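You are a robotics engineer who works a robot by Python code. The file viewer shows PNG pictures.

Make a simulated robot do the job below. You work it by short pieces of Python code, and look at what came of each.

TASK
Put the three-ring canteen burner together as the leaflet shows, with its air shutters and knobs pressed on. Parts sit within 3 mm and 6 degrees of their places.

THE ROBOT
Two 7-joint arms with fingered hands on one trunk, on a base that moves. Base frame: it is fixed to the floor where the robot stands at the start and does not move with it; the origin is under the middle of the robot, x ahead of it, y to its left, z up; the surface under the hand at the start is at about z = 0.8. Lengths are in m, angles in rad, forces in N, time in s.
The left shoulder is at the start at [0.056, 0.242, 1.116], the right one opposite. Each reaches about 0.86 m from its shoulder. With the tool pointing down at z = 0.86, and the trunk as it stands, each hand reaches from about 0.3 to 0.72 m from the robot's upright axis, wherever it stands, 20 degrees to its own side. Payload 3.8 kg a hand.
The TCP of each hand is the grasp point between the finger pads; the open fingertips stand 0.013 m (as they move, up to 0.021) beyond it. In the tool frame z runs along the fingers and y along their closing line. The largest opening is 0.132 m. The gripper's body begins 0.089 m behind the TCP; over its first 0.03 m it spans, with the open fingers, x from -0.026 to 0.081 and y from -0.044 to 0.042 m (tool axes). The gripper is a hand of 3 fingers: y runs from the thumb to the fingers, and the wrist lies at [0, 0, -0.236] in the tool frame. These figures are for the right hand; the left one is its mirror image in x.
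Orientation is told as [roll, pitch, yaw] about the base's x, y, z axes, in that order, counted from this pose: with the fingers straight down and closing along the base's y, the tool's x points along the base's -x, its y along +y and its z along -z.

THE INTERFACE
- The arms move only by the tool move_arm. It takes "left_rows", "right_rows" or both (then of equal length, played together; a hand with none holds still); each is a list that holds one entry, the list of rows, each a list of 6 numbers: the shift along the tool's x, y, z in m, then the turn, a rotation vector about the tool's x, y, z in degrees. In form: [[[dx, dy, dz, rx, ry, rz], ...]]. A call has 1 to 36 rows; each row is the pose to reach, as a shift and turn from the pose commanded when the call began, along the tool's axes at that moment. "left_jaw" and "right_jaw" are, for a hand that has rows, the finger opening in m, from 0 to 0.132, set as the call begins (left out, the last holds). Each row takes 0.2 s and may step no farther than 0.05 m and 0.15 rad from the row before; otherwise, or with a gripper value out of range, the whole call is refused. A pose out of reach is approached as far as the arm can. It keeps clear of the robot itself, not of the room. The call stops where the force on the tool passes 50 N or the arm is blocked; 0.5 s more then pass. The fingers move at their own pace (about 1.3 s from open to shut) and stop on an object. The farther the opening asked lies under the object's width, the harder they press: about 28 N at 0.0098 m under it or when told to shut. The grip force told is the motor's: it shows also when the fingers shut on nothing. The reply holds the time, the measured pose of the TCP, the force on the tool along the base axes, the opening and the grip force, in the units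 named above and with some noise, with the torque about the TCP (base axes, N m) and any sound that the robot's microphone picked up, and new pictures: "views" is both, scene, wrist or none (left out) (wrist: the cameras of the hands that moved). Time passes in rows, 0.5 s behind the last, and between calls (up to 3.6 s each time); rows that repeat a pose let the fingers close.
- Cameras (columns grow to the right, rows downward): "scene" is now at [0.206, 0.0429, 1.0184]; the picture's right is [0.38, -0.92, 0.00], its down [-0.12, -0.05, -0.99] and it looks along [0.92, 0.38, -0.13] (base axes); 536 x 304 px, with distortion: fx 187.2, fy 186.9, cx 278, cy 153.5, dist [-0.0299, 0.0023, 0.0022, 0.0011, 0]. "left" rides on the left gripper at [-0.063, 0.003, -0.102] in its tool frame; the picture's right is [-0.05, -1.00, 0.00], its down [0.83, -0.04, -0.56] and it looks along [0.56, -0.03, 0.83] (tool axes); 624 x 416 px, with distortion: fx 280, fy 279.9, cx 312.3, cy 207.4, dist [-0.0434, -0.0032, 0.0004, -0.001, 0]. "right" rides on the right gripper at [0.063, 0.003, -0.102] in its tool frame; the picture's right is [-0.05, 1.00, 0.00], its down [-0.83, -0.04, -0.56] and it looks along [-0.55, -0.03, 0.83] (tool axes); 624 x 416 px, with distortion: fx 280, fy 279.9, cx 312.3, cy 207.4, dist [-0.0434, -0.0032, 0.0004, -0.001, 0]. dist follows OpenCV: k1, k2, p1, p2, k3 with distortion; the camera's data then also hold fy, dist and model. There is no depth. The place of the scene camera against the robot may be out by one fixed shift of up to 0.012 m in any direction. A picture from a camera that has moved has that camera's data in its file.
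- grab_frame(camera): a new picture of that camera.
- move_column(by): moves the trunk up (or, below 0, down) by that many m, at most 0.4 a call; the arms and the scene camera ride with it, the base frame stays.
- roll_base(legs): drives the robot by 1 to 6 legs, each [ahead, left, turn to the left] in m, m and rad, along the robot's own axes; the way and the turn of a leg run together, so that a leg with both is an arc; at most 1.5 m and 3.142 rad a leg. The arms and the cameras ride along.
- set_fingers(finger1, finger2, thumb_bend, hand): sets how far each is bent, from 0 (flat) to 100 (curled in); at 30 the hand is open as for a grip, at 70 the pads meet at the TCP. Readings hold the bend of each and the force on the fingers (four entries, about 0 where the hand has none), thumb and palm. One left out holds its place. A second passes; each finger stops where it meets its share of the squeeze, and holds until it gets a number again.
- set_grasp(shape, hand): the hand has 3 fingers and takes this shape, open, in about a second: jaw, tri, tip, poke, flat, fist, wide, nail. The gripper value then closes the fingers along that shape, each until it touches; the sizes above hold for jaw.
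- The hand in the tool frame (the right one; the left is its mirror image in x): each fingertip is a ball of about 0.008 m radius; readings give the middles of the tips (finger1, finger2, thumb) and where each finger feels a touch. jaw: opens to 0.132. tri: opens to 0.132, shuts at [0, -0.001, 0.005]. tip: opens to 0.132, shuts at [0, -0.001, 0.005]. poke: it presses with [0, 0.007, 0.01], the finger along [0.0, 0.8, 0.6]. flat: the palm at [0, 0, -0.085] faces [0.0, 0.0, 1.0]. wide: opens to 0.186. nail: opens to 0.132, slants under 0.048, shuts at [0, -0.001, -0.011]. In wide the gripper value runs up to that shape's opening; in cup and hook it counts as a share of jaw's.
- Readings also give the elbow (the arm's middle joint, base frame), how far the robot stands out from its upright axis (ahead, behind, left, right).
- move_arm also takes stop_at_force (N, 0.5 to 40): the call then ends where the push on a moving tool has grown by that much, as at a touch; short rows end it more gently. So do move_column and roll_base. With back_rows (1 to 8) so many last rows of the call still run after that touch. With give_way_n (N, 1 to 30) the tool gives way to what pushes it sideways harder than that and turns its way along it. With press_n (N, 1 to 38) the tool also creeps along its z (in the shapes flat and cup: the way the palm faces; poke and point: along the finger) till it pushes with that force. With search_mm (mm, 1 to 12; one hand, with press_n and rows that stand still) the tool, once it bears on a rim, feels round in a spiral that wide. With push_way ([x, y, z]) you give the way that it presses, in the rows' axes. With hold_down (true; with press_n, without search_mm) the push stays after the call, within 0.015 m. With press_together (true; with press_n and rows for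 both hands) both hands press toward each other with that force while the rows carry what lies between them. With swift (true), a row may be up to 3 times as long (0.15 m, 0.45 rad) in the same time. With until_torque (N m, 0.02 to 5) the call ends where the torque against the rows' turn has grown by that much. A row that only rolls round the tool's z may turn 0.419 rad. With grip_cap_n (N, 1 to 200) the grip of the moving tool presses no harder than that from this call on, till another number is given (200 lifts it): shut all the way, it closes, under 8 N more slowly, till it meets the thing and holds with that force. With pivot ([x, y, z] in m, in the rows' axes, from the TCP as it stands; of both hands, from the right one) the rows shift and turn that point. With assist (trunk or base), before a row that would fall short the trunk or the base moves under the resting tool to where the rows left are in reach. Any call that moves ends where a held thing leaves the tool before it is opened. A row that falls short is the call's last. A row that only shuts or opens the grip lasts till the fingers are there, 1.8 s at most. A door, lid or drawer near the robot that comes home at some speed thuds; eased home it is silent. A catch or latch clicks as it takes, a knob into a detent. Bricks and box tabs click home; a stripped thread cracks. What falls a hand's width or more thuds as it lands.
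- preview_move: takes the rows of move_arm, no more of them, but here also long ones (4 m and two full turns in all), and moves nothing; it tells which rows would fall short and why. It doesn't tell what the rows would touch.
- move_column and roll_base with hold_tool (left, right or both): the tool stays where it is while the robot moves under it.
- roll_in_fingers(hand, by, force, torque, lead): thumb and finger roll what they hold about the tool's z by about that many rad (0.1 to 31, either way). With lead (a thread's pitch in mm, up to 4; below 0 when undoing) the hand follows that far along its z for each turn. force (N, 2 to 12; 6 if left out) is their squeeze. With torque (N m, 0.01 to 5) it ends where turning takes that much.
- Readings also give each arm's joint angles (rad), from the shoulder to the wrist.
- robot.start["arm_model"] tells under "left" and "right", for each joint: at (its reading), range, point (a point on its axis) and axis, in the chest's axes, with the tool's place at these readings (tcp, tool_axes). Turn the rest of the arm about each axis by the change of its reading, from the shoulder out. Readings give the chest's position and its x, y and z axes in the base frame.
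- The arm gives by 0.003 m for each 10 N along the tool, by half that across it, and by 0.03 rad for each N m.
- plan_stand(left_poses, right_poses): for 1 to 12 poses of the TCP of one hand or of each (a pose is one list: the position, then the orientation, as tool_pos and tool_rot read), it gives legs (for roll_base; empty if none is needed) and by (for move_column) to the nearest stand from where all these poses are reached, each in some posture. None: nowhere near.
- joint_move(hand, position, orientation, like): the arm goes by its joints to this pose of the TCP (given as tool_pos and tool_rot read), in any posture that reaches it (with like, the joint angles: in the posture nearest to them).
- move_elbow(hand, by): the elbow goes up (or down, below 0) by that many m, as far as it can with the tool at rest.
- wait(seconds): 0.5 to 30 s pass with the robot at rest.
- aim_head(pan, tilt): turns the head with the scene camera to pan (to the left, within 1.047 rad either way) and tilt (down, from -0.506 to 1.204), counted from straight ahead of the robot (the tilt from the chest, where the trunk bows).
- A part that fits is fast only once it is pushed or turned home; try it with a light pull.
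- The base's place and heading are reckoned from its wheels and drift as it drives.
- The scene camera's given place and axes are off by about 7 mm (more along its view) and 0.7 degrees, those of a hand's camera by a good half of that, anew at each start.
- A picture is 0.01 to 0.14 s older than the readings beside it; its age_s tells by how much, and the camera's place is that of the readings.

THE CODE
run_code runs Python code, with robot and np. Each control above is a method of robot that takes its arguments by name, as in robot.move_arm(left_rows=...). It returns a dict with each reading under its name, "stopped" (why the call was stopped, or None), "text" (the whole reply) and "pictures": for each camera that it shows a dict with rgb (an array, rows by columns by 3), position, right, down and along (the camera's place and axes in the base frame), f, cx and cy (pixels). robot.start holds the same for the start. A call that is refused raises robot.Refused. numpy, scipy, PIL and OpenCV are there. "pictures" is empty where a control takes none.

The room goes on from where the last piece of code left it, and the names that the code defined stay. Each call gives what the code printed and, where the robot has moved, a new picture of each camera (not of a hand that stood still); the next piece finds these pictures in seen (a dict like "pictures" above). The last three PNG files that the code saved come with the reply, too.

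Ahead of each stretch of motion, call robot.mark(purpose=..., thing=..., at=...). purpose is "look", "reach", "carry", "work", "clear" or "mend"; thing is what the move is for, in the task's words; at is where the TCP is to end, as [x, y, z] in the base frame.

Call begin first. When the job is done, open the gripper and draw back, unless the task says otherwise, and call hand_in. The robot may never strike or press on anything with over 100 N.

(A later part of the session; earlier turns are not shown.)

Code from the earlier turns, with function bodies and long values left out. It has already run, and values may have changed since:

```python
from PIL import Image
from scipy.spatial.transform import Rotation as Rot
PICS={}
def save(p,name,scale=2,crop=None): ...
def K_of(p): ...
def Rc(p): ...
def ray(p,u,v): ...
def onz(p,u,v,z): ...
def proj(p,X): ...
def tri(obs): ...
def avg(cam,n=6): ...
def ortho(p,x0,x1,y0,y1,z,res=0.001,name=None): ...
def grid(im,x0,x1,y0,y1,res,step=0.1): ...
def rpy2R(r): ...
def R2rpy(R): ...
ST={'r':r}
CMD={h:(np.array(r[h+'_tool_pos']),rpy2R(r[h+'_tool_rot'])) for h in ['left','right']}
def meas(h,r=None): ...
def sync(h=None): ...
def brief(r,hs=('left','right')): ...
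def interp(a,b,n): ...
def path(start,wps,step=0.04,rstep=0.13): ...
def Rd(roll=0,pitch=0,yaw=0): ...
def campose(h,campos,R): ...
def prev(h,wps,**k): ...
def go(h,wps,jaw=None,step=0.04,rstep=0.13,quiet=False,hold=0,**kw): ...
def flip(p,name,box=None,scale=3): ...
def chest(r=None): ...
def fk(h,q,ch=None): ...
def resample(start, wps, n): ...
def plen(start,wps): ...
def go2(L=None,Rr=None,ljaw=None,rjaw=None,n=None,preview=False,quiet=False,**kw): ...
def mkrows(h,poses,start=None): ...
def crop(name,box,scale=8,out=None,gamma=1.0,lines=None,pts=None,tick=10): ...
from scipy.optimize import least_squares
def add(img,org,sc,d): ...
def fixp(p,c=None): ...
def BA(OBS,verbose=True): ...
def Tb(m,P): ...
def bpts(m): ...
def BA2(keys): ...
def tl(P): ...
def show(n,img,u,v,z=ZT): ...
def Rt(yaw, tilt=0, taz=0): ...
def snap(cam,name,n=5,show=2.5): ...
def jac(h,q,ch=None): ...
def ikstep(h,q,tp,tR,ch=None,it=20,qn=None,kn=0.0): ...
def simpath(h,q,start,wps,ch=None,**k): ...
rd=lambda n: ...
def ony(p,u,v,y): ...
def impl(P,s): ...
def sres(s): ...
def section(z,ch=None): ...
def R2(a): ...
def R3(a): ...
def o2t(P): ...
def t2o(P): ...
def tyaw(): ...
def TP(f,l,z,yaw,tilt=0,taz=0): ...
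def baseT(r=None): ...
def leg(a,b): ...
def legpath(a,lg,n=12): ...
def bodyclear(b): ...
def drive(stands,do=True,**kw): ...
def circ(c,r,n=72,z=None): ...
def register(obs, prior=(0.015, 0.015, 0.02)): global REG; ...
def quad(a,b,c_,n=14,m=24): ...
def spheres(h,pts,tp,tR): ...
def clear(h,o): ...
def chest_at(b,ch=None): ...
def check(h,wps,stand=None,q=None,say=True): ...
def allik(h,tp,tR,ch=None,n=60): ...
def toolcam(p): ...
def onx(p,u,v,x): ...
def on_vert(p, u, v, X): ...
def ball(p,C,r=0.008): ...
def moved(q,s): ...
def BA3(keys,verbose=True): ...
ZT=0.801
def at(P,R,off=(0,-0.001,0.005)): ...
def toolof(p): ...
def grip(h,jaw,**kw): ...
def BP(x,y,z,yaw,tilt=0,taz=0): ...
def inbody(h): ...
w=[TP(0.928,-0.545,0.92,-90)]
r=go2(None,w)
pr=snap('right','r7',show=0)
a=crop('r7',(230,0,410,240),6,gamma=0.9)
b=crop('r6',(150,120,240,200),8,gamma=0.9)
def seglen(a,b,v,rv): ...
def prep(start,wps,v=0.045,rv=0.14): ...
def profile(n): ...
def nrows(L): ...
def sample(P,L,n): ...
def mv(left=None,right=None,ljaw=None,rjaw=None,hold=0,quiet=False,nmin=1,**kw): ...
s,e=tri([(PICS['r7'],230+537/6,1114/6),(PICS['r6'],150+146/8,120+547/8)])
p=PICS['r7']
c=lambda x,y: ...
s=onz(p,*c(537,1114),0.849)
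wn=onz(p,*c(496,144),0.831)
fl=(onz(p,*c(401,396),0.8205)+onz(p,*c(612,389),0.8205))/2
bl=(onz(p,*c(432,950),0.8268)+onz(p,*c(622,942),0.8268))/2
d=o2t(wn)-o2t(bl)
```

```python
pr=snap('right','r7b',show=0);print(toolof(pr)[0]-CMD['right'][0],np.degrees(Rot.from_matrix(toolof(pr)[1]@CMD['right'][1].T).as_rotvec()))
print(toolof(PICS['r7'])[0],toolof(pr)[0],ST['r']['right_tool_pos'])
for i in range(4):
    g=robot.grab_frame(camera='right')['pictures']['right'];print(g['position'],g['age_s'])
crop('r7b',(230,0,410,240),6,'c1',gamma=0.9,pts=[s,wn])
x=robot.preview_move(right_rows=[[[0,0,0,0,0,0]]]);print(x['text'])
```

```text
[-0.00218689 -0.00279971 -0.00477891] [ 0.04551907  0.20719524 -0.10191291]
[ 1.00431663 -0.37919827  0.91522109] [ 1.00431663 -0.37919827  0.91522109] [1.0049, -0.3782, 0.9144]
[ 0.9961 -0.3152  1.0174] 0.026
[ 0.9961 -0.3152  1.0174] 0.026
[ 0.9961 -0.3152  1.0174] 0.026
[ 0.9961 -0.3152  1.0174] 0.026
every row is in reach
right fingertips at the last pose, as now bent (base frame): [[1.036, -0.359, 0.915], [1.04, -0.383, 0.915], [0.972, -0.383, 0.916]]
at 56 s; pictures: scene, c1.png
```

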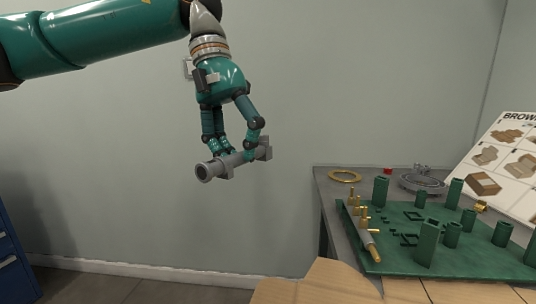

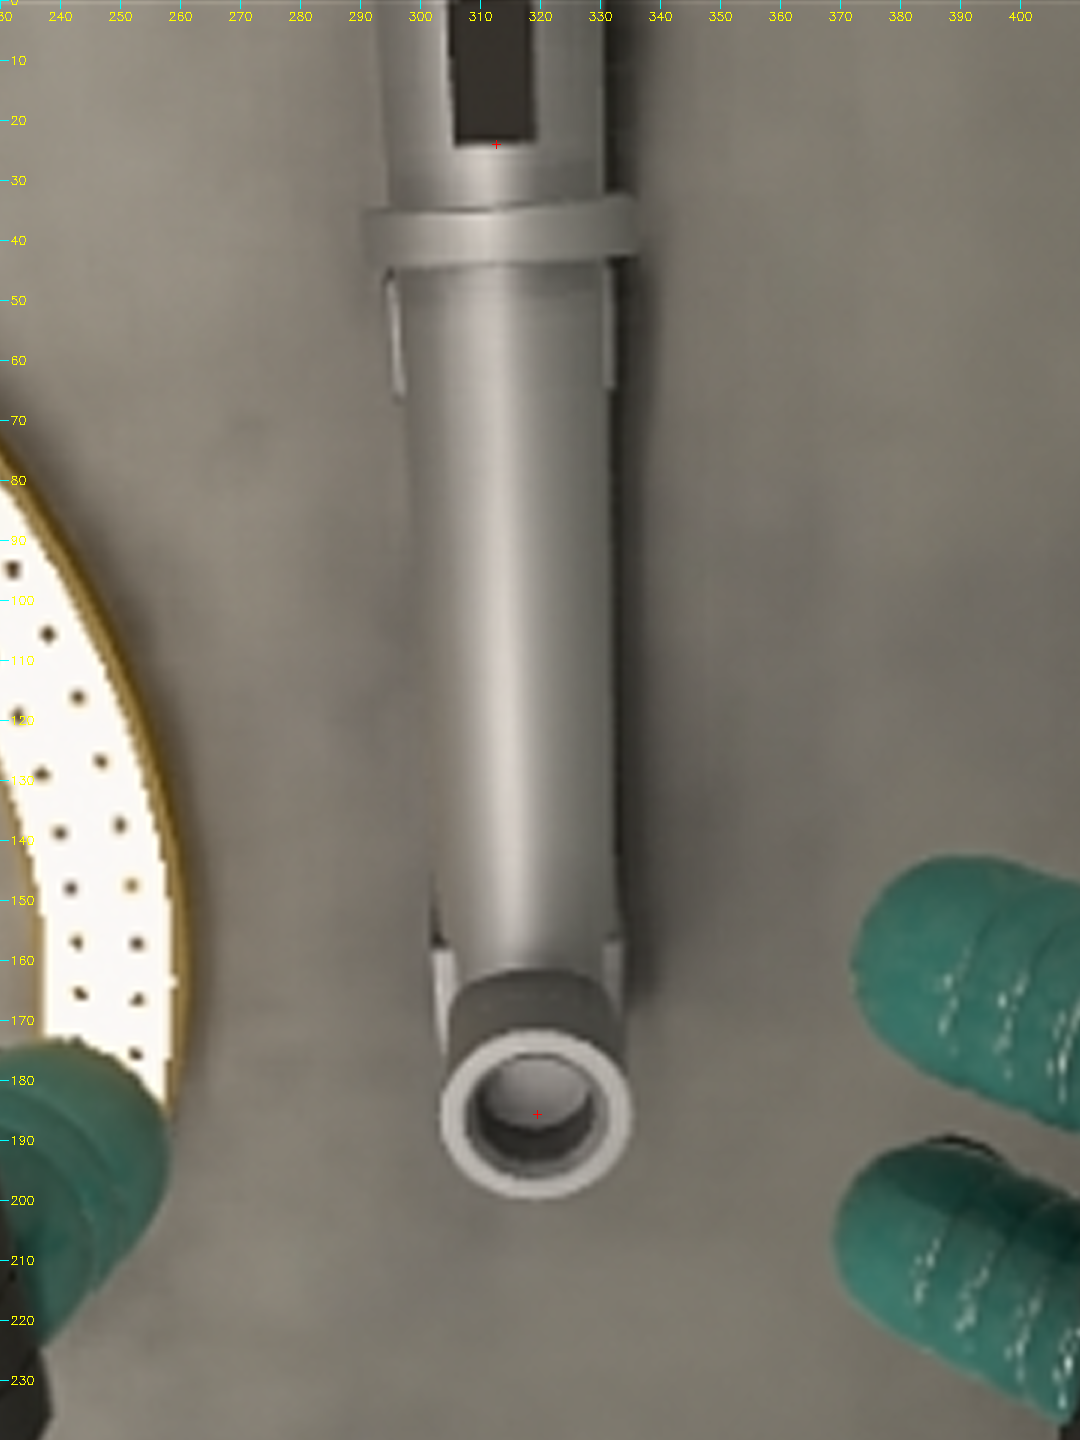

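```python
Rg=TP(0,0,0,-90.5)[1]
G=at(np.array([s[0],s[1],0.8395])+t2o([0,0.0008,0])-t2o([0,0,0]),Rg,(0,0.001,0.005))
check('right',[G])
robot.mark(purpose="reach",thing="medium tube",at=G[0].tolist())
r=mv(right=[(G[0]+[0,0,0.035],Rg,0.02),(G[0]+[0,0,0.001],Rg,0.012)])
pr=snap('right','r8',show=0);print(toolof(pr)[0]-G[0])
crop('r8',(200,0,440,300),4.5,'c1',lines=[circ(s,0.0114)])
```

```text
right err max 0.0000/0.000 end 0.0000 q [ 0.79  1.75 -1.59  0.94  2.42 -1.01 -0.03] elbowT [ 0.664 -0.551  1.221] {'leaflet': (0.072, 'upper'), 'backwall': (0.056, 'wrist')}
t 57.9 stopped: None | base [0.2318, -0.1972, 1.02] chest [0.2261, -0.2097, 1.1804]
right pos [1.0108, -0.4115, 0.8452] rot [ -0.1  -0.1 -80.5] F [0.3, 0.4, 0.8] M [0.0, 0.02, 0.02] w 0.0486 g 0.0 q [0.775, 1.751, -1.569, 0.941, 2.414, -1.011, -0.024] elb [0.7476, -0.4305, 1.2207]
  >> left_touch: [[-0.011, 0.0077, 0.005], [0.012, 0.0084, 0.0039], [-0.0001, -0.0135, 0.0034]]
  >> right joints allow a turn about the tool's z of: [3.142, -2.967]
  T [ 0.9261 -0.5803  0.8452] err [-0.0005 -0.0006 -0.0003] elbowT [ 0.664 -0.553  1.221] ff [0.0, 0.0, 0.0, 0.0, 0.0, 0.1]
[-0.00129351 -0.0008782   0.00098298]
at 58 s; pictures: scene, right, c1.png
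```

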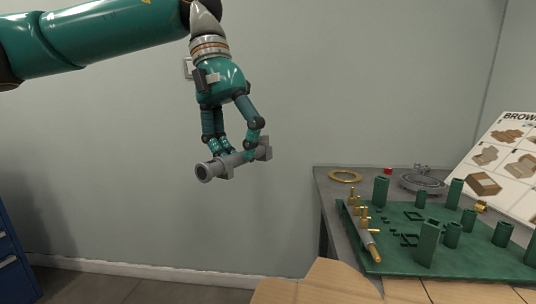

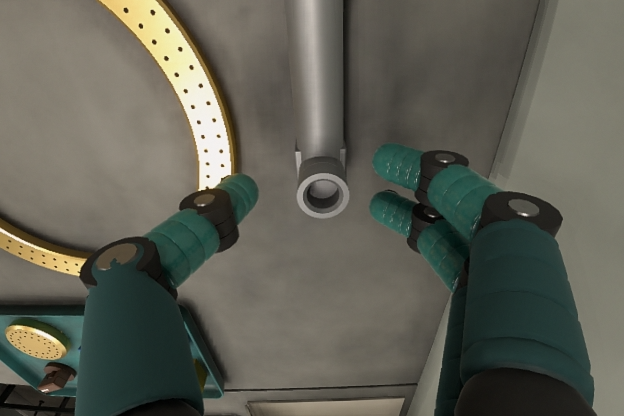

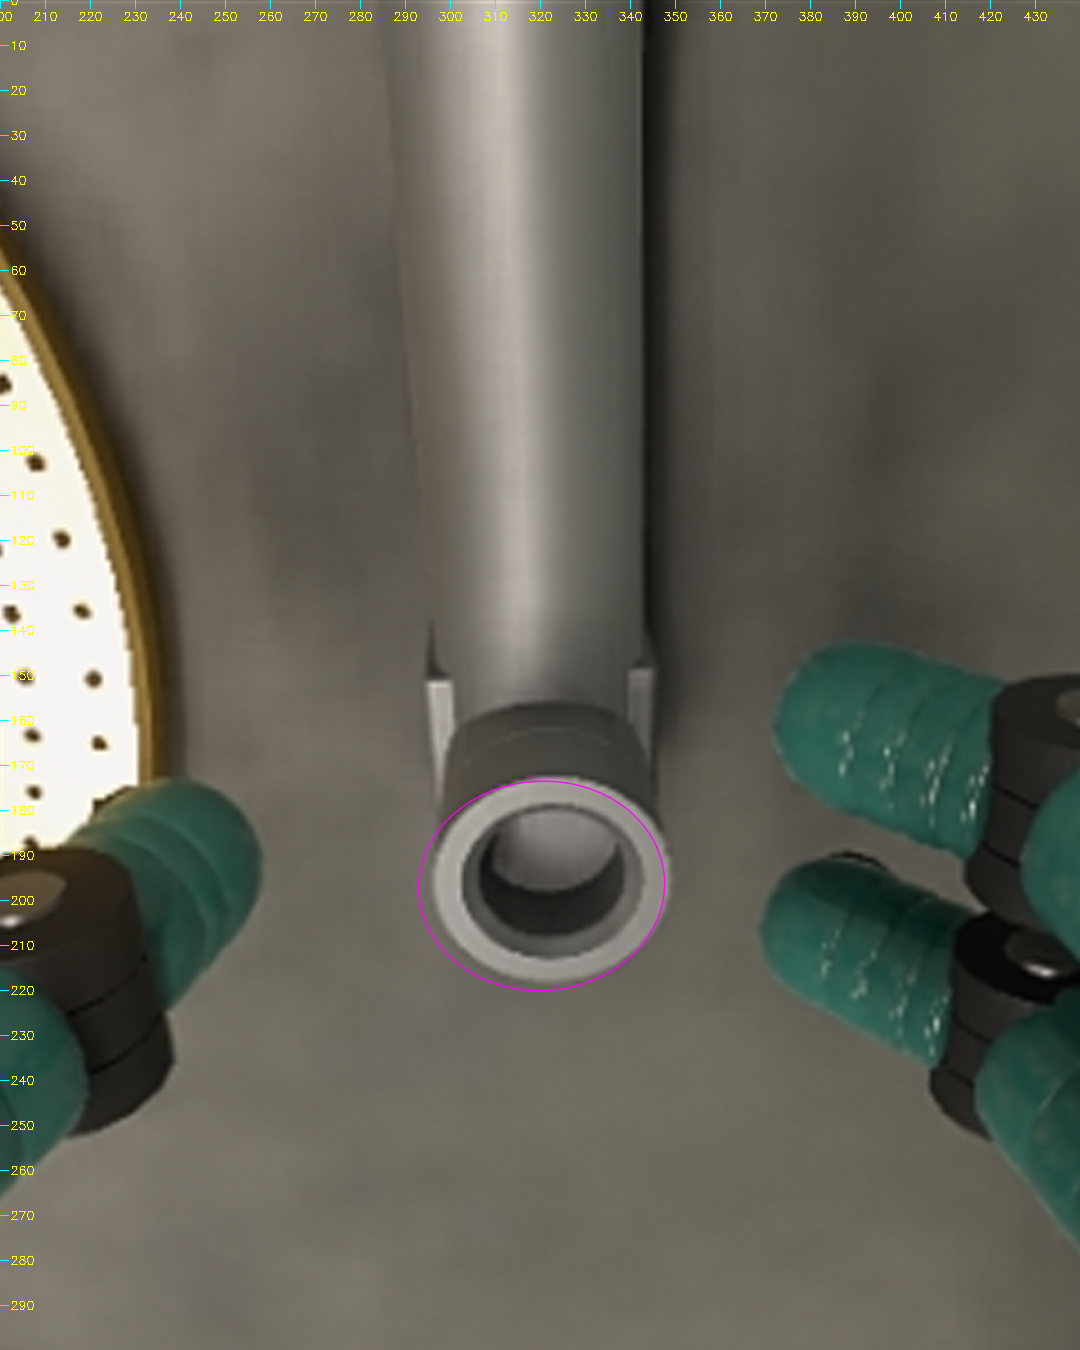

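```python
r=grip('right',0.0);snap('right','r9',show=0)
cur=CMD['right'];dT=lambda f,l,z:t2o([f,l,z])-t2o([0,0,0])
w=[(cur[0]+[0,0,0.02],cur[1],0.007),(cur[0]+dT(-0.02,0.02,0.08),cur[1],0.03)]
robot.mark(purpose="carry",thing="medium tube",at=w[-1][0].tolist())
r=mv(right=w);print(r['right_fingertips'])
snap('right','r10',show=0)
Image.fromarray(np.hstack([crop('r9',(230,0,410,260),4),crop('r10',(230,0,410,260),4)])).save('c1.png')
```

```text
t 59.9 stopped: None | base [0.2318, -0.1972, 1.02] chest [0.2262, -0.2097, 1.1804]
right pos [1.0111, -0.4114, 0.8455] rot [  0.    0.1 -80.5] F [0.8, -0.3, 0.5] M [0.0, 0.02, 0.0] w 0.0136 g 28.0 q [0.775, 1.751, -1.569, 0.942, 2.414, -1.011, -0.024] elb [0.745, -0.4287, 1.2212]
  >> left_mean force: [-0.1, -0.16, -1.55]
  >> left_touch: [[-0.0116, 0.0081, 0.0047], [0.012, 0.0082, 0.0041], [-0.0005, -0.0126, 0.0031]]
  >> right_mean force: [-0.11, -0.08, -0.05]
  >> right_touch: [[0.0097, 0.0124, 0.0054], [-0.0068, 0.0133, 0.0042], [0.0018, -0.0064, 0.0023]]
  >> right joints allow a turn about the tool's z of: [3.142, -2.967]
  tips [[0.0122, 0.0156, 0.0048], [-0.0116, 0.0145, 0.0039], [-0.0001, -0.0126, 0.0031]] ff [17.3, 12.4, 0.0, 0.0, 25.0, 0.0] bend [65.0, 67.0, 67.0]
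t 61.8 stopped: None | base [0.2318, -0.1972, 1.02] chest [0.2262, -0.2097, 1.1804]
right pos [0.9883, -0.3955, 0.9247] rot [  0.   -0.2 -80.5] F [0.7, 0.0, -1.3] M [-0.07, 0.01, 0.01] w 0.0105 g 28.4 q [0.862, 1.962, -1.477, 1.192, 2.255, -1.101, 0.138] elb [0.7176, -0.4564, 1.2817]
  >> left_touch: [[-0.0115, 0.0076, 0.0048], [0.0117, 0.0081, 0.0043], [0.0002, -0.0132, 0.0028]]
  >> right_touch: [[0.0101, 0.0175, 0.0061], [-0.0056, 0.0057, 0.0023], [0.0022, -0.0018, 0.0022]]
  >> right joints allow a turn about the tool's z of: [2.793, -3.142]
  T [ 0.9067 -0.5606  0.9247] err [ 0.0001 -0.0008 -0.0008] elbowT [ 0.63  -0.573  1.282] ff [23.6, 5.2, 0.0, 0.0, 21.7, 0.0]
[[0.0119, 0.0217, 0.0075], [-0.0121, -0.0008, -0.002], [0.0003, -0.0071, 0.0018]]
at 62 s; pictures: scene, right, c1.png
```

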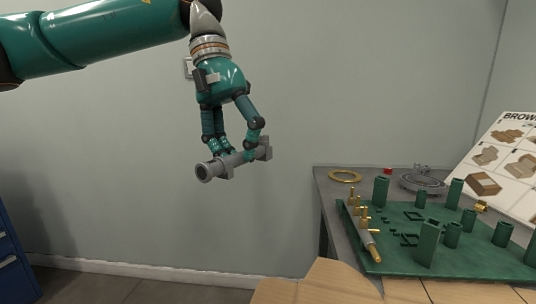

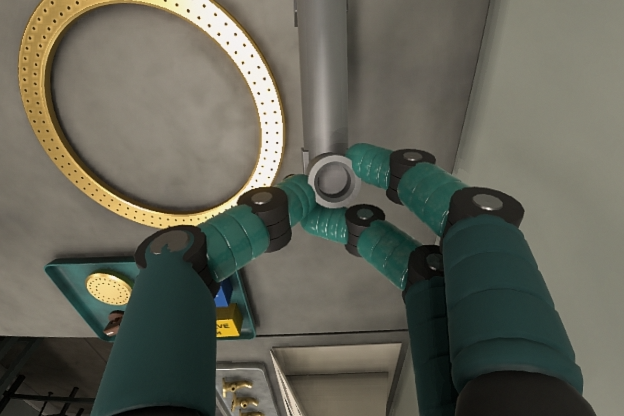

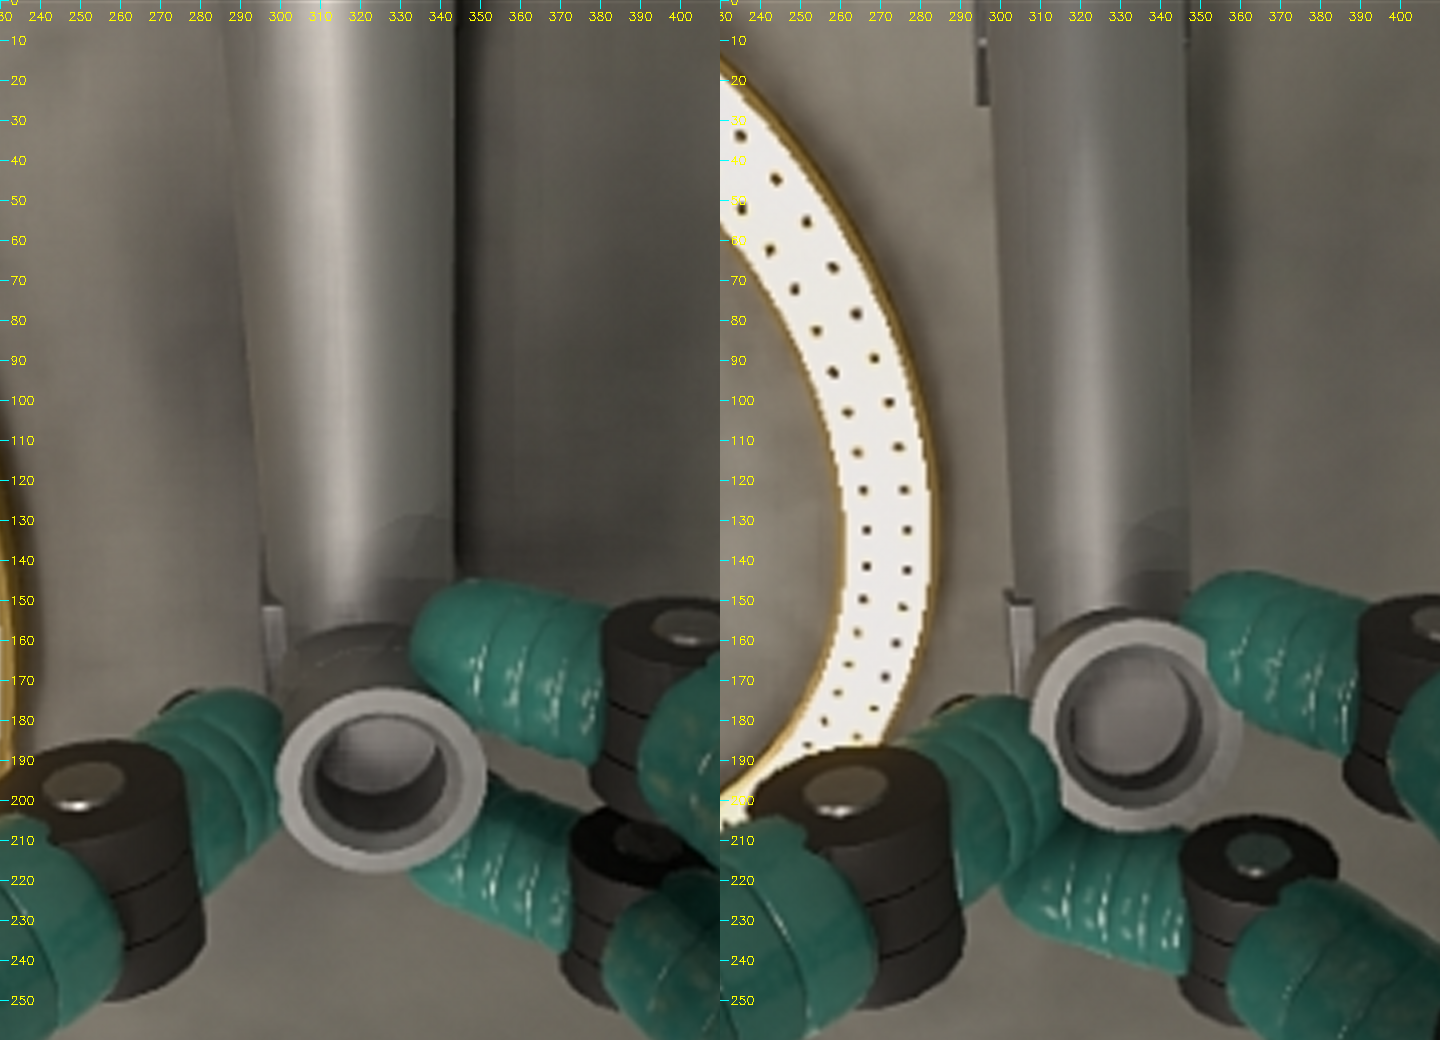

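```python
def fitpose(p,pts,T0,w=None):
    # pts: list of (model point, (u,v)); T0=(pos,R)
    M=np.array([a for a,b in pts],float);U=np.array([b for a,b in pts],float)
    def res(x):
        R=Rot.from_rotvec(x[3:]).as_matrix()@T0[1];return np.r_[(proj(p,M@R.T+T0[0]+x[:3])-U).ravel()/0.5,x/np.array(w or [.02]*3+[.3]*3)]
    s=least_squares(res,np.zeros(6),x_scale=[.001]*3+[.01]*3);print('px',(s.fun[:-6]*0.5).round(1))
    return T0[0]+s.x[:3],Rot.from_rotvec(s.x[3:]).as_matrix()@T0[1]
# tube frame: origin under the socket, x toward the socket end (away from the mouth), z up
p=snap('right','r11',show=0);c=lambda x,y:(230+(x-720)/4,y/4)
Rtube=R3(np.radians(-90.5+tyaw()));T0=(np.array([s[0],s[1],ZT])+meas('right')[0]-G[0],Rtube)
pts=[((0,0,0.048),c(1136,724.5)),((-0.0118,-0.0118,0.0255),c(1009,604)),((-0.0118,-0.0118,0),c(1005,590)),((-0.0728,-0.0115,0.0195),c(978,46)),((-0.0728,-0.0115,0.0),c(977,105)),((-0.0728,0.0115,0.0195),c(1187,42)),((0,-0.011,0.048),c(1030,728)),((0,0.011,0.048),c(1242,720))]
Tm=fitpose(p,pts,T0);print(o2t(Tm[0]),np.degrees(Rot.from_matrix(Rtube.T@Tm[1]).as_rotvec()))
def tubelines(T,Lw):
    o,R=T;f=lambda P:np.array(P)@R.T+o;b=0.0118
    L=[f(circ([0,0,0.048],0.011)),f([[b,b,0.0255],[-b,b,0.0255],[-b,-b,0.0255],[b,-b,0.0255],[b,b,0.0255]]),f([[b,b,0],[-b,b,0],[-b,-b,0],[b,-b,0],[b,b,0]])]
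    a=np.linspace(0,2*np.pi,37)
    for x in (-Lw+0.0125,-Lw-0.0125): L.append(f(np.c_[np.full(37,x),0.0135*np.cos(a),0.019+0.0135*np.sin(a)]))
    L.append(f([[-Lw+0.006,0.004,0.030],[-Lw-0.006,0.004,0.030],[-Lw-0.006,-0.004,0.030],[-Lw+0.006,-0.004,0.030],[-Lw+0.006,0.004,0.030]]))
    for y in (-0.0115,0.0115): L.append(f([[-Lw+0.0297,y,0],[-Lw+0.0297,y,0.0195],[-Lw+0.018,y,0.0195],[-Lw+0.018,y,0],[-Lw+0.0297,y,0]]))
    return L
crop('r11',(230,0,410,260),5,'c1',lines=tubelines(Tm,0.1026))
```

```text
px [ 0.2  0.2 -0.1 -1.  -0.4 -0.3  0.4 -0.2  0.6  0.7 -0.8 -0.3 -0.2  0.8
  0.2 -0.1]
[ 0.90938497 -0.57071005  0.88047506] [ -4.16758748 -18.38041113  -1.01767499]
at 62 s; pictures: c1.png
```

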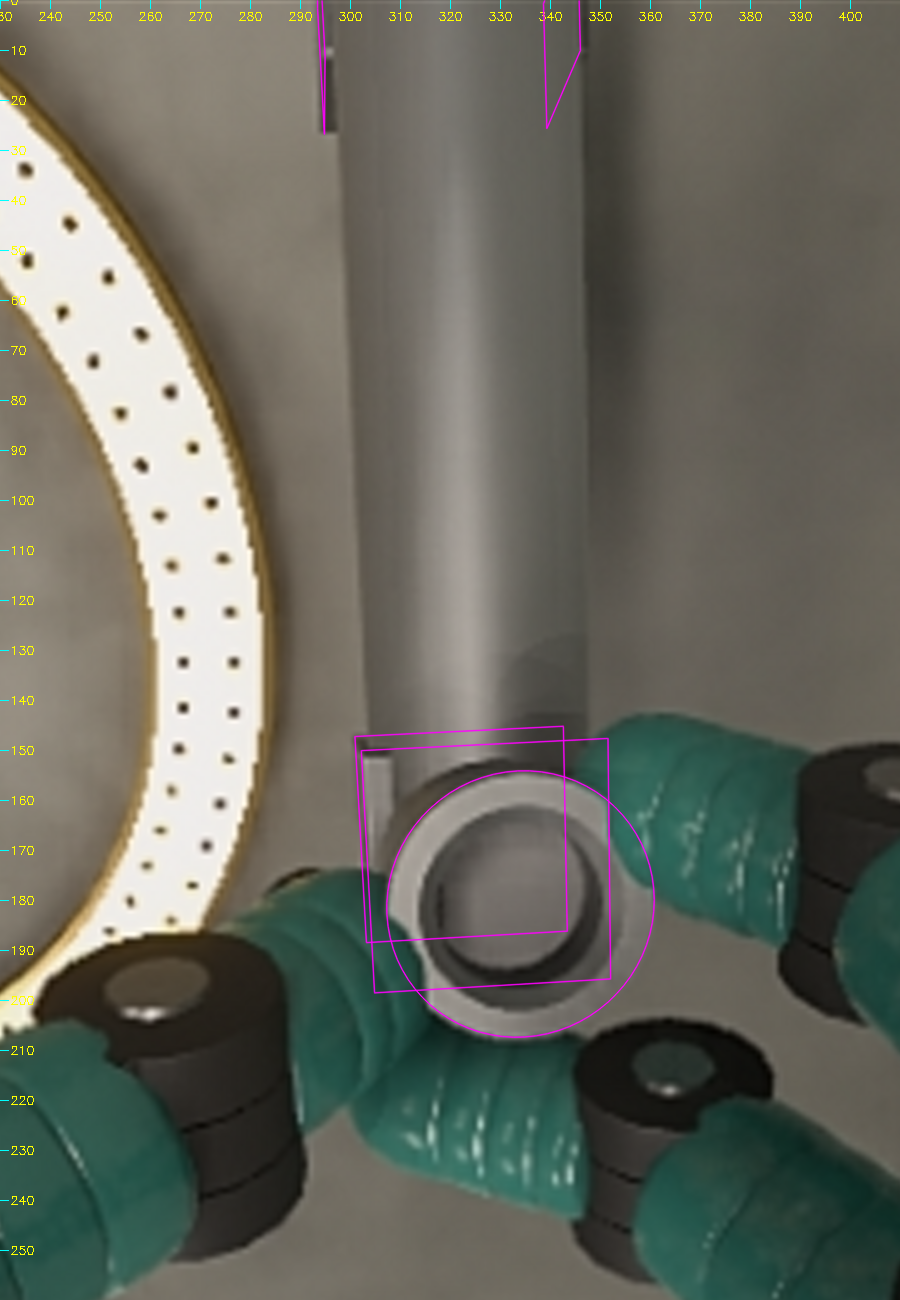

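```python
def rel(Th,To): return (Th[1].T@(To[0]-Th[0]),Th[1].T@To[1])        # object in tool frame
def hand_for(To,inh):
    R=To[1]@inh[1].T;return (To[0]-R@inh[0],R)
inh=rel(toolof(p),Tm)
H=hand_for((t2o([0.918,-0.535,ZT]),Rtube),inh)
w=[(H[0]+[0,0,0.04],H[1],0.02),(H[0]+[0,0,0.012],H[1],0.012)]
check('right',w+[H])
robot.mark(purpose="mend",thing="medium tube",at=H[0].tolist())
r=mv(right=w);print(r['right_fingertips'])
p=snap('right','r12',show=0);th_=toolof(p);To=(th_[0]+th_[1]@inh[0],th_[1]@inh[1])
crop('r12',(230,0,410,260),4,'c1',lines=tubelines(To,0.1026));print(o2t(To[0]))
```

```text
right err max 0.0021/0.011 end 0.0000 q [ 0.12  1.8  -0.96  1.05  2.82 -0.92 -0.31] elbowT [ 0.641 -0.581  1.226] {'leaflet': (0.072, 'upper'), 'backwall': (0.078, 'wrist')}
t 66.0 stopped: None | base [0.2318, -0.1972, 1.02] chest [0.2247, -0.2103, 1.1818]
right pos [0.9873, -0.3748, 0.8567] rot [  4.6  18.2 -78.8] F [0.1, 0.0, 0.1] M [-0.07, 0.0, 0.01] w 0.0097 g 28.2 q [-0.387, 1.693, -0.188, 1.037, 2.475, -1.009, -0.127] elb [0.7166, -0.4937, 1.2091]
  >> left_touch: [[-0.0112, 0.0075, 0.0054], [0.0118, 0.0077, 0.0043], [-0.0001, -0.013, 0.0032]]
  >> right_touch: [[0.0098, 0.0171, 0.0053], [-0.0062, 0.0052, 0.0061], [0.0017, -0.0012, 0.0024]]
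  >> right joints allow a turn about the tool's z of: [3.316, -2.967]
  T [ 0.9094 -0.5401  0.8567] err [-0.0006  0.0004  0.0003] elbowT [ 0.622 -0.61   1.209] ff [26.8, 9.9, 0.0, 0.0, 19.3, 0.1]
[[0.0123, 0.0207, 0.0056], [-0.0119, 0.0032, 0.0022], [-0.0003, -0.0069, 0.0024]]
[ 0.91749736 -0.53662234  0.81392705]
at 66 s; pictures: scene, right, c1.png
```

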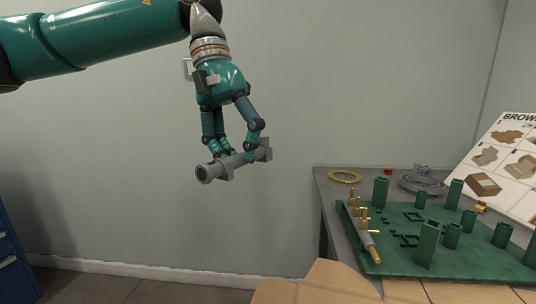

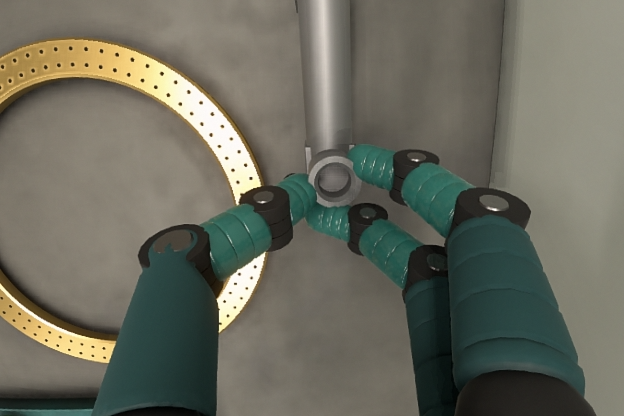

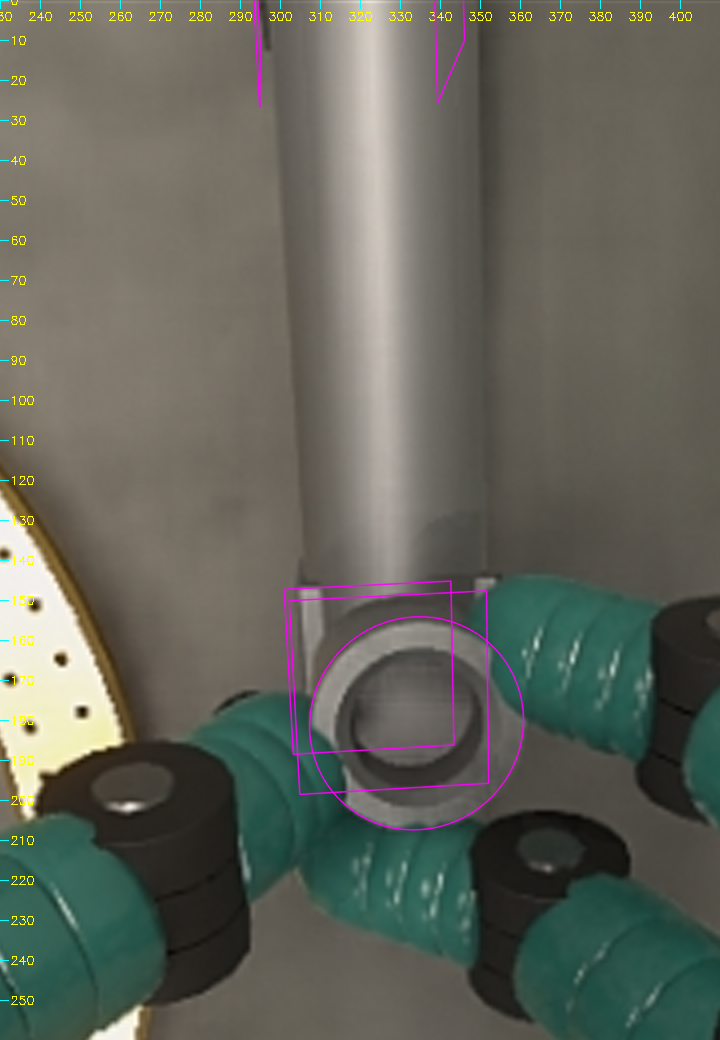

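```python
r=mv(right=[(H[0]-[0,0,0.004],H[1],0.003)],stop_at_force=4);print(r['right_fingertips'])
p=snap('right','r13',show=0);th_=toolof(p);To=(th_[0]+th_[1]@inh[0],th_[1]@inh[1])
crop('r13',(230,0,410,260),4,'c1',lines=tubelines(To,0.1026));print(o2t(To[0]))
```

```text
!! resync right short of the last row by [-0.0003 -0.0002  0.0043]
t 68.0 stopped: stopped in row 7 (right hand): the force on the tool changed by as much as was asked; the commanded pose now lies on the row's line, as far along as the tool got | base [0.2318, -0.1972, 1.02] chest [0.2245, -0.2104, 1.1818]
right pos [0.9876, -0.3754, 0.8447] rot [  4.7  18.3 -78.8] F [-0.4, 1.0, 0.2] M [-0.06, -0.01, 0.0] w 0.0098 g 28.7 q [-0.323, 1.655, -0.223, 1.018, 2.424, -1.012, -0.12] elb [0.7149, -0.4942, 1.196]
  >> left_touch: [[-0.0115, 0.0084, 0.0049], [0.0122, 0.0078, 0.0039], [0.0005, -0.0133, 0.0028]]
  >> right_touch: [[0.0101, 0.0178, 0.0052], [-0.0053, 0.0054, 0.0056], [0.0016, -0.0019, 0.0021]]
  >> right joints allow a turn about the tool's z of: [3.316, -2.967]
  >> stopped in row 7 (right hand): the force on the tool changed by as much as was asked; the commanded pose now lies on the row's line, as far along as the tool got
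  T [ 0.9096 -0.5407  0.8447] err [0. 0. 0.] elbowT [ 0.62  -0.61   1.196] ff [27.0, 10.0, 0.0, 0.1, 19.4, 0.0]
[[0.0127, 0.0215, 0.0064], [-0.0119, 0.0032, 0.0022], [-0.0002, -0.0063, 0.0013]]
[ 0.91785562 -0.5369482   0.80094962]
at 68 s; pictures: scene, right, c1.png
```

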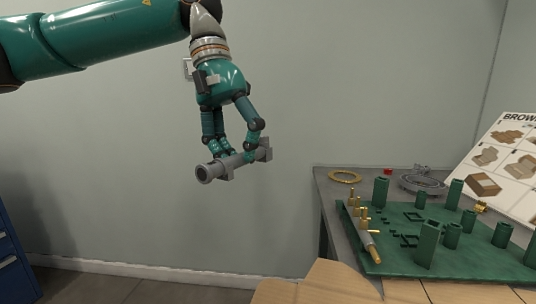

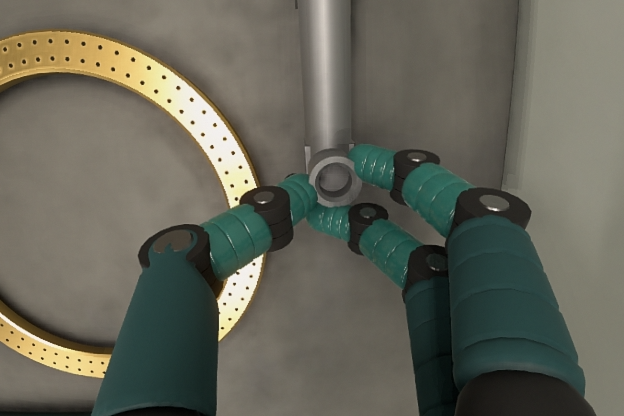

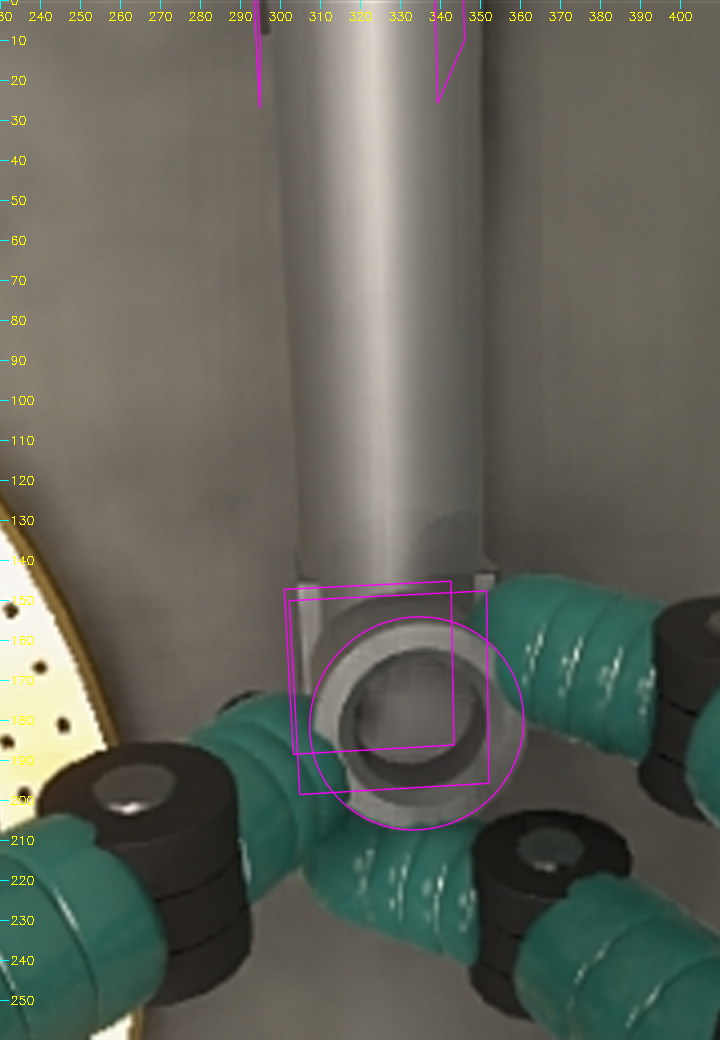

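```python
robot.mark(purpose="mend",thing="medium tube",at=t2o([0.918,-0.515,0.87]).tolist())
r=grip('right',0.044)
Rg=TP(0,0,0,-90.5,10,179.5)[1];G=at(t2o([0.918,-0.537+0.0215,0.821]),Rg)
cur=CMD['right'];w=[(cur[0]-cur[1]@[0,0,0.022],cur[1],0.02),(G[0]+[0,0,0.045],Rg,0.02)]
check('right',w+[G])
r=mv(right=w);print(r['right_fingertips'])
p=snap('right','r14',show=0);crop(p,(220,0,420,240),6,'c1')
```

```text
t 69.5 stopped: None | base [0.2318, -0.1972, 1.02] chest [0.2246, -0.2104, 1.1818]
right pos [0.9879, -0.376, 0.8446] rot [  4.7  18.3 -78.8] F [0.4, 0.8, 0.2] M [-0.01, 0.02, 0.0] w 0.0448 g 0.0 q [-0.33, 1.655, -0.218, 1.019, 2.429, -1.009, -0.124] elb [0.7149, -0.4942, 1.196]
  >> left_mean force: [-0.04, 0.08, -1.3]
  >> left_touch: [[-0.0105, 0.0081, 0.0046], [0.0122, 0.0082, 0.0041], [-0.0005, -0.0131, 0.0034]]
  >> right_mean force: [0.24, 0.17, 0.09]
  >> right joints allow a turn about the tool's z of: [3.316, -2.967]
  tips [[0.0126, 0.0322, 0.0052], [-0.0112, 0.0308, 0.0049], [0.0004, -0.0307, 0.0038]] ff [0.0, 0.0, 0.0, 0.1, 0.0, 0.0] bend [56.0, 56.0, 57.0]
right err max 0.0000/0.000 end 0.0000 q [ 0.45  1.44 -0.6   0.72  1.75 -1.46  0.16] elbowT [ 0.672 -0.531  1.136] {'leaflet': (0.029, 'upper'), 'backwall': (0.022, 'wrist')}
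t 71.1 stopped: None | base [0.2318, -0.1972, 1.02] chest [0.2246, -0.2103, 1.1818]
right pos [0.9934, -0.3504, 0.8711] rot [-10.1  -0.3 -80.6] F [0.2, -0.8, -0.6] M [0.04, -0.04, 0.0] w 0.0443 g 0.0 q [0.426, 1.541, -0.567, 0.81, 1.792, -1.52, 0.201] elb [0.7487, -0.4204, 1.1666]
  >> left_touch: [[-0.0113, 0.0082, 0.0048], [0.0119, 0.0084, 0.0041], [0.0, -0.0131, 0.0031]]
  >> right joints allow a turn about the tool's z of: [2.793, -3.142]
  T [ 0.9196 -0.5171  0.8711] err [ 0.0001 -0.0016  0.0003] elbowT [ 0.666 -0.543  1.167] ff [0.0, 0.0, 0.0, 0.0, 0.1, 0.0]
[[0.0119, 0.0303, 0.005], [-0.0115, 0.03, 0.0052], [0.0004, -0.0307, 0.0038]]
at 71 s; pictures: scene, right, c1.png
```

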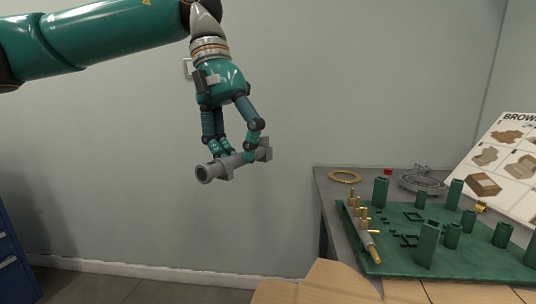

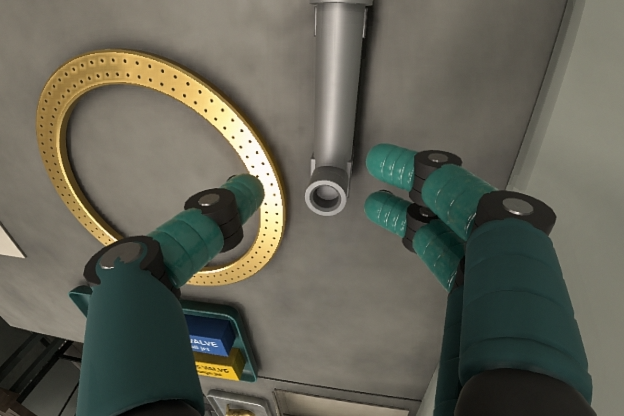

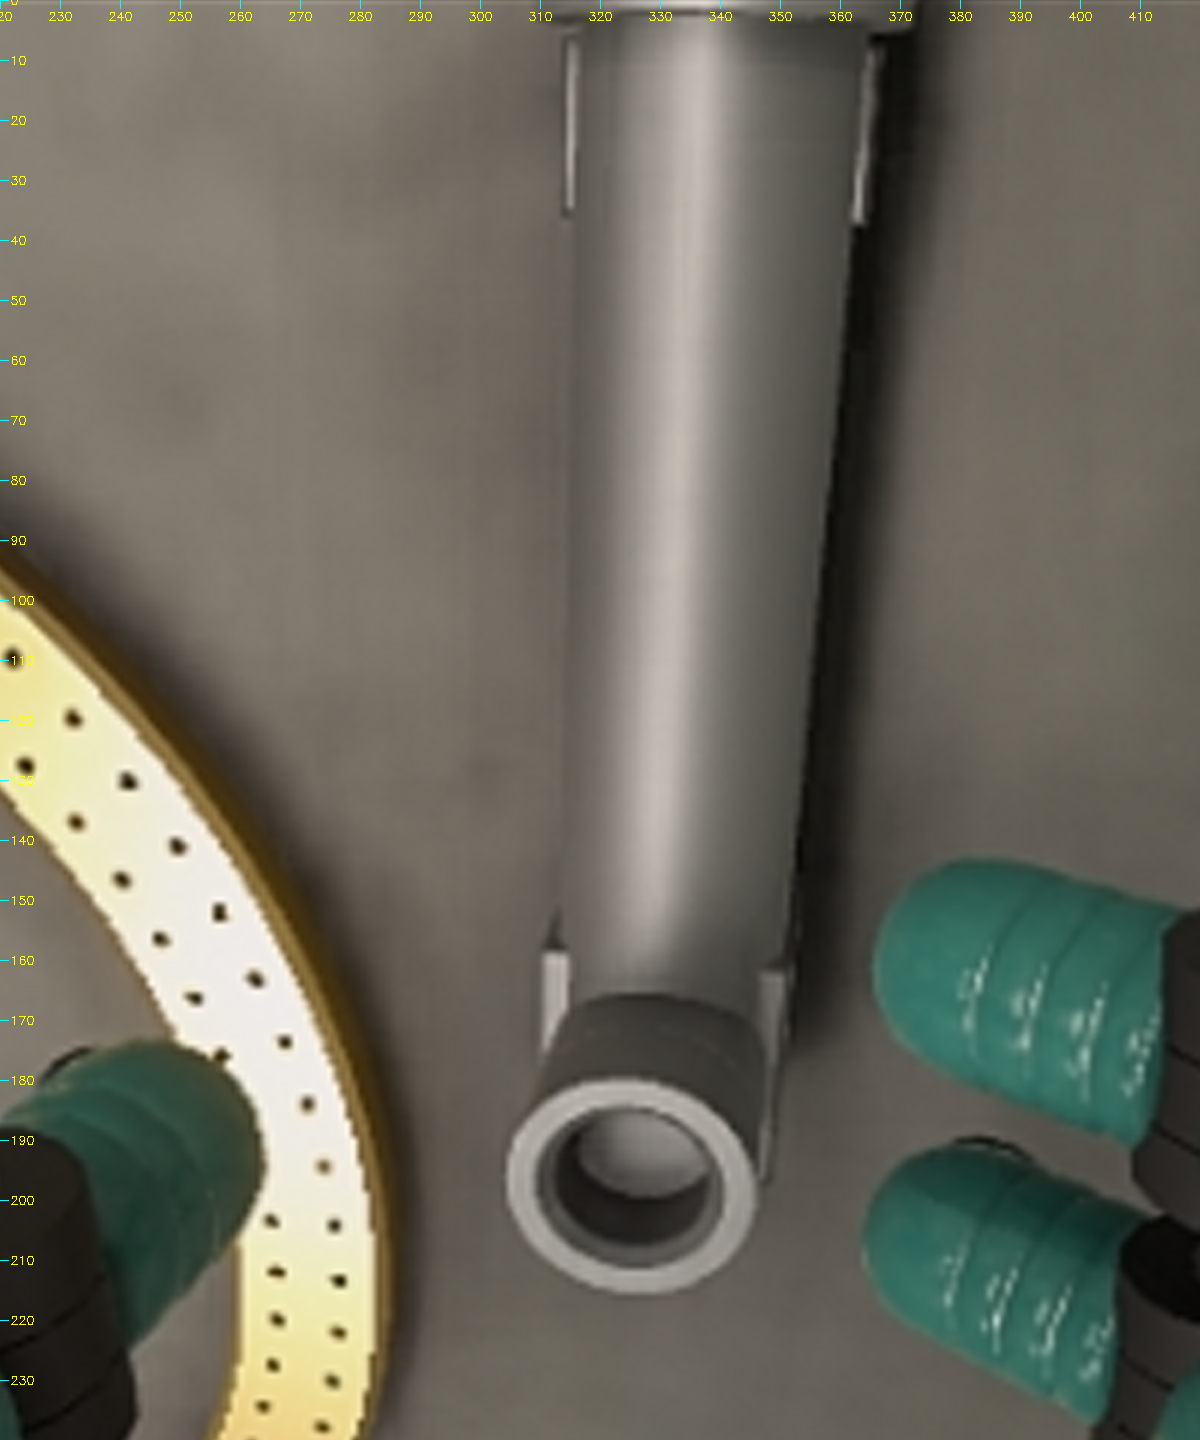

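```python
c=lambda x,y:(220+x/6,y/6)
pts=[((0,0,0.048),c(632,1185)),((-0.0118,-0.0118,0.0255),c(542,951)),((-0.0118,0.0118,0.0255),c(791,970)),((-0.0728,-0.0118,0.0195),c(565,213)),((-0.0728,0.0118,0.0195),c(865,226))]
Tm=fitpose(p,pts,(t2o([0.918,-0.537,ZT]),Rtube),w=[.02,.02,.0005,.003,.003,.2])
yw=np.degrees(np.arctan2(Tm[1][1,0],Tm[1][0,0]))-tyaw();print(o2t(Tm[0]),yw)
Rg=TP(0,0,0,yw,10,yw-90)[1];G=at(Tm[0]+Tm[1]@[-0.0215,0,0]*[1,1,0]+[0,0,0.0195],Rg)
check('right',[G])
robot.mark(purpose="reach",thing="medium tube",at=G[0].tolist())
r=mv(right=[(G[0]+[0,0,0.02],Rg,0.015),(G[0],Rg,0.01)])
p=snap('right','r15',show=0);crop(p,(200,0,440,330),4,'c1',lines=tubelines(Tm,0.1026));print(toolof(p)[0]-G[0])
```

```text
px [-0.4  1.   0.2 -0.2  0.   0.2  0.  -0.   0.  -0.6]
[ 0.91948919 -0.53441358  0.80004484] -94.41713983855465
right err max 0.0000/0.000 end 0.0000 q [ 0.48  1.42 -0.6   0.68  1.74 -1.47  0.2 ] elbowT [ 0.675 -0.526  1.132] {'leaflet': (0.028, 'upper'), 'backwall': (0.019, 'wrist')}
t 72.7 stopped: None | base [0.2318, -0.1972, 1.02] chest [0.2246, -0.2105, 1.1818]
right pos [0.9961, -0.3468, 0.8252] rot [-10.3  -0.2 -84.2] F [0.4, -0.1, 0.6] M [0.0, 0.0, 0.02] w 0.0443 g 0.1 q [0.48, 1.421, -0.592, 0.668, 1.733, -1.484, 0.195] elb [0.754, -0.3991, 1.1305]
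  >> left_touch: [[-0.0111, 0.0083, 0.0046], [0.0118, 0.0084, 0.0035], [0.0, -0.0125, 0.0033]]
  >> right joints allow a turn about the tool's z of: [2.793, -3.142]
  T [ 0.9229 -0.514   0.8252] err [ 0.0001 -0.0009  0.0009] elbowT [ 0.675 -0.523  1.13 ] ff [0.0, 0.1, 0.0, 0.0, 0.0, 0.0]
[ 0.00051935 -0.00363335 -0.00022376]
at 73 s; pictures: scene, right, c1.png
```

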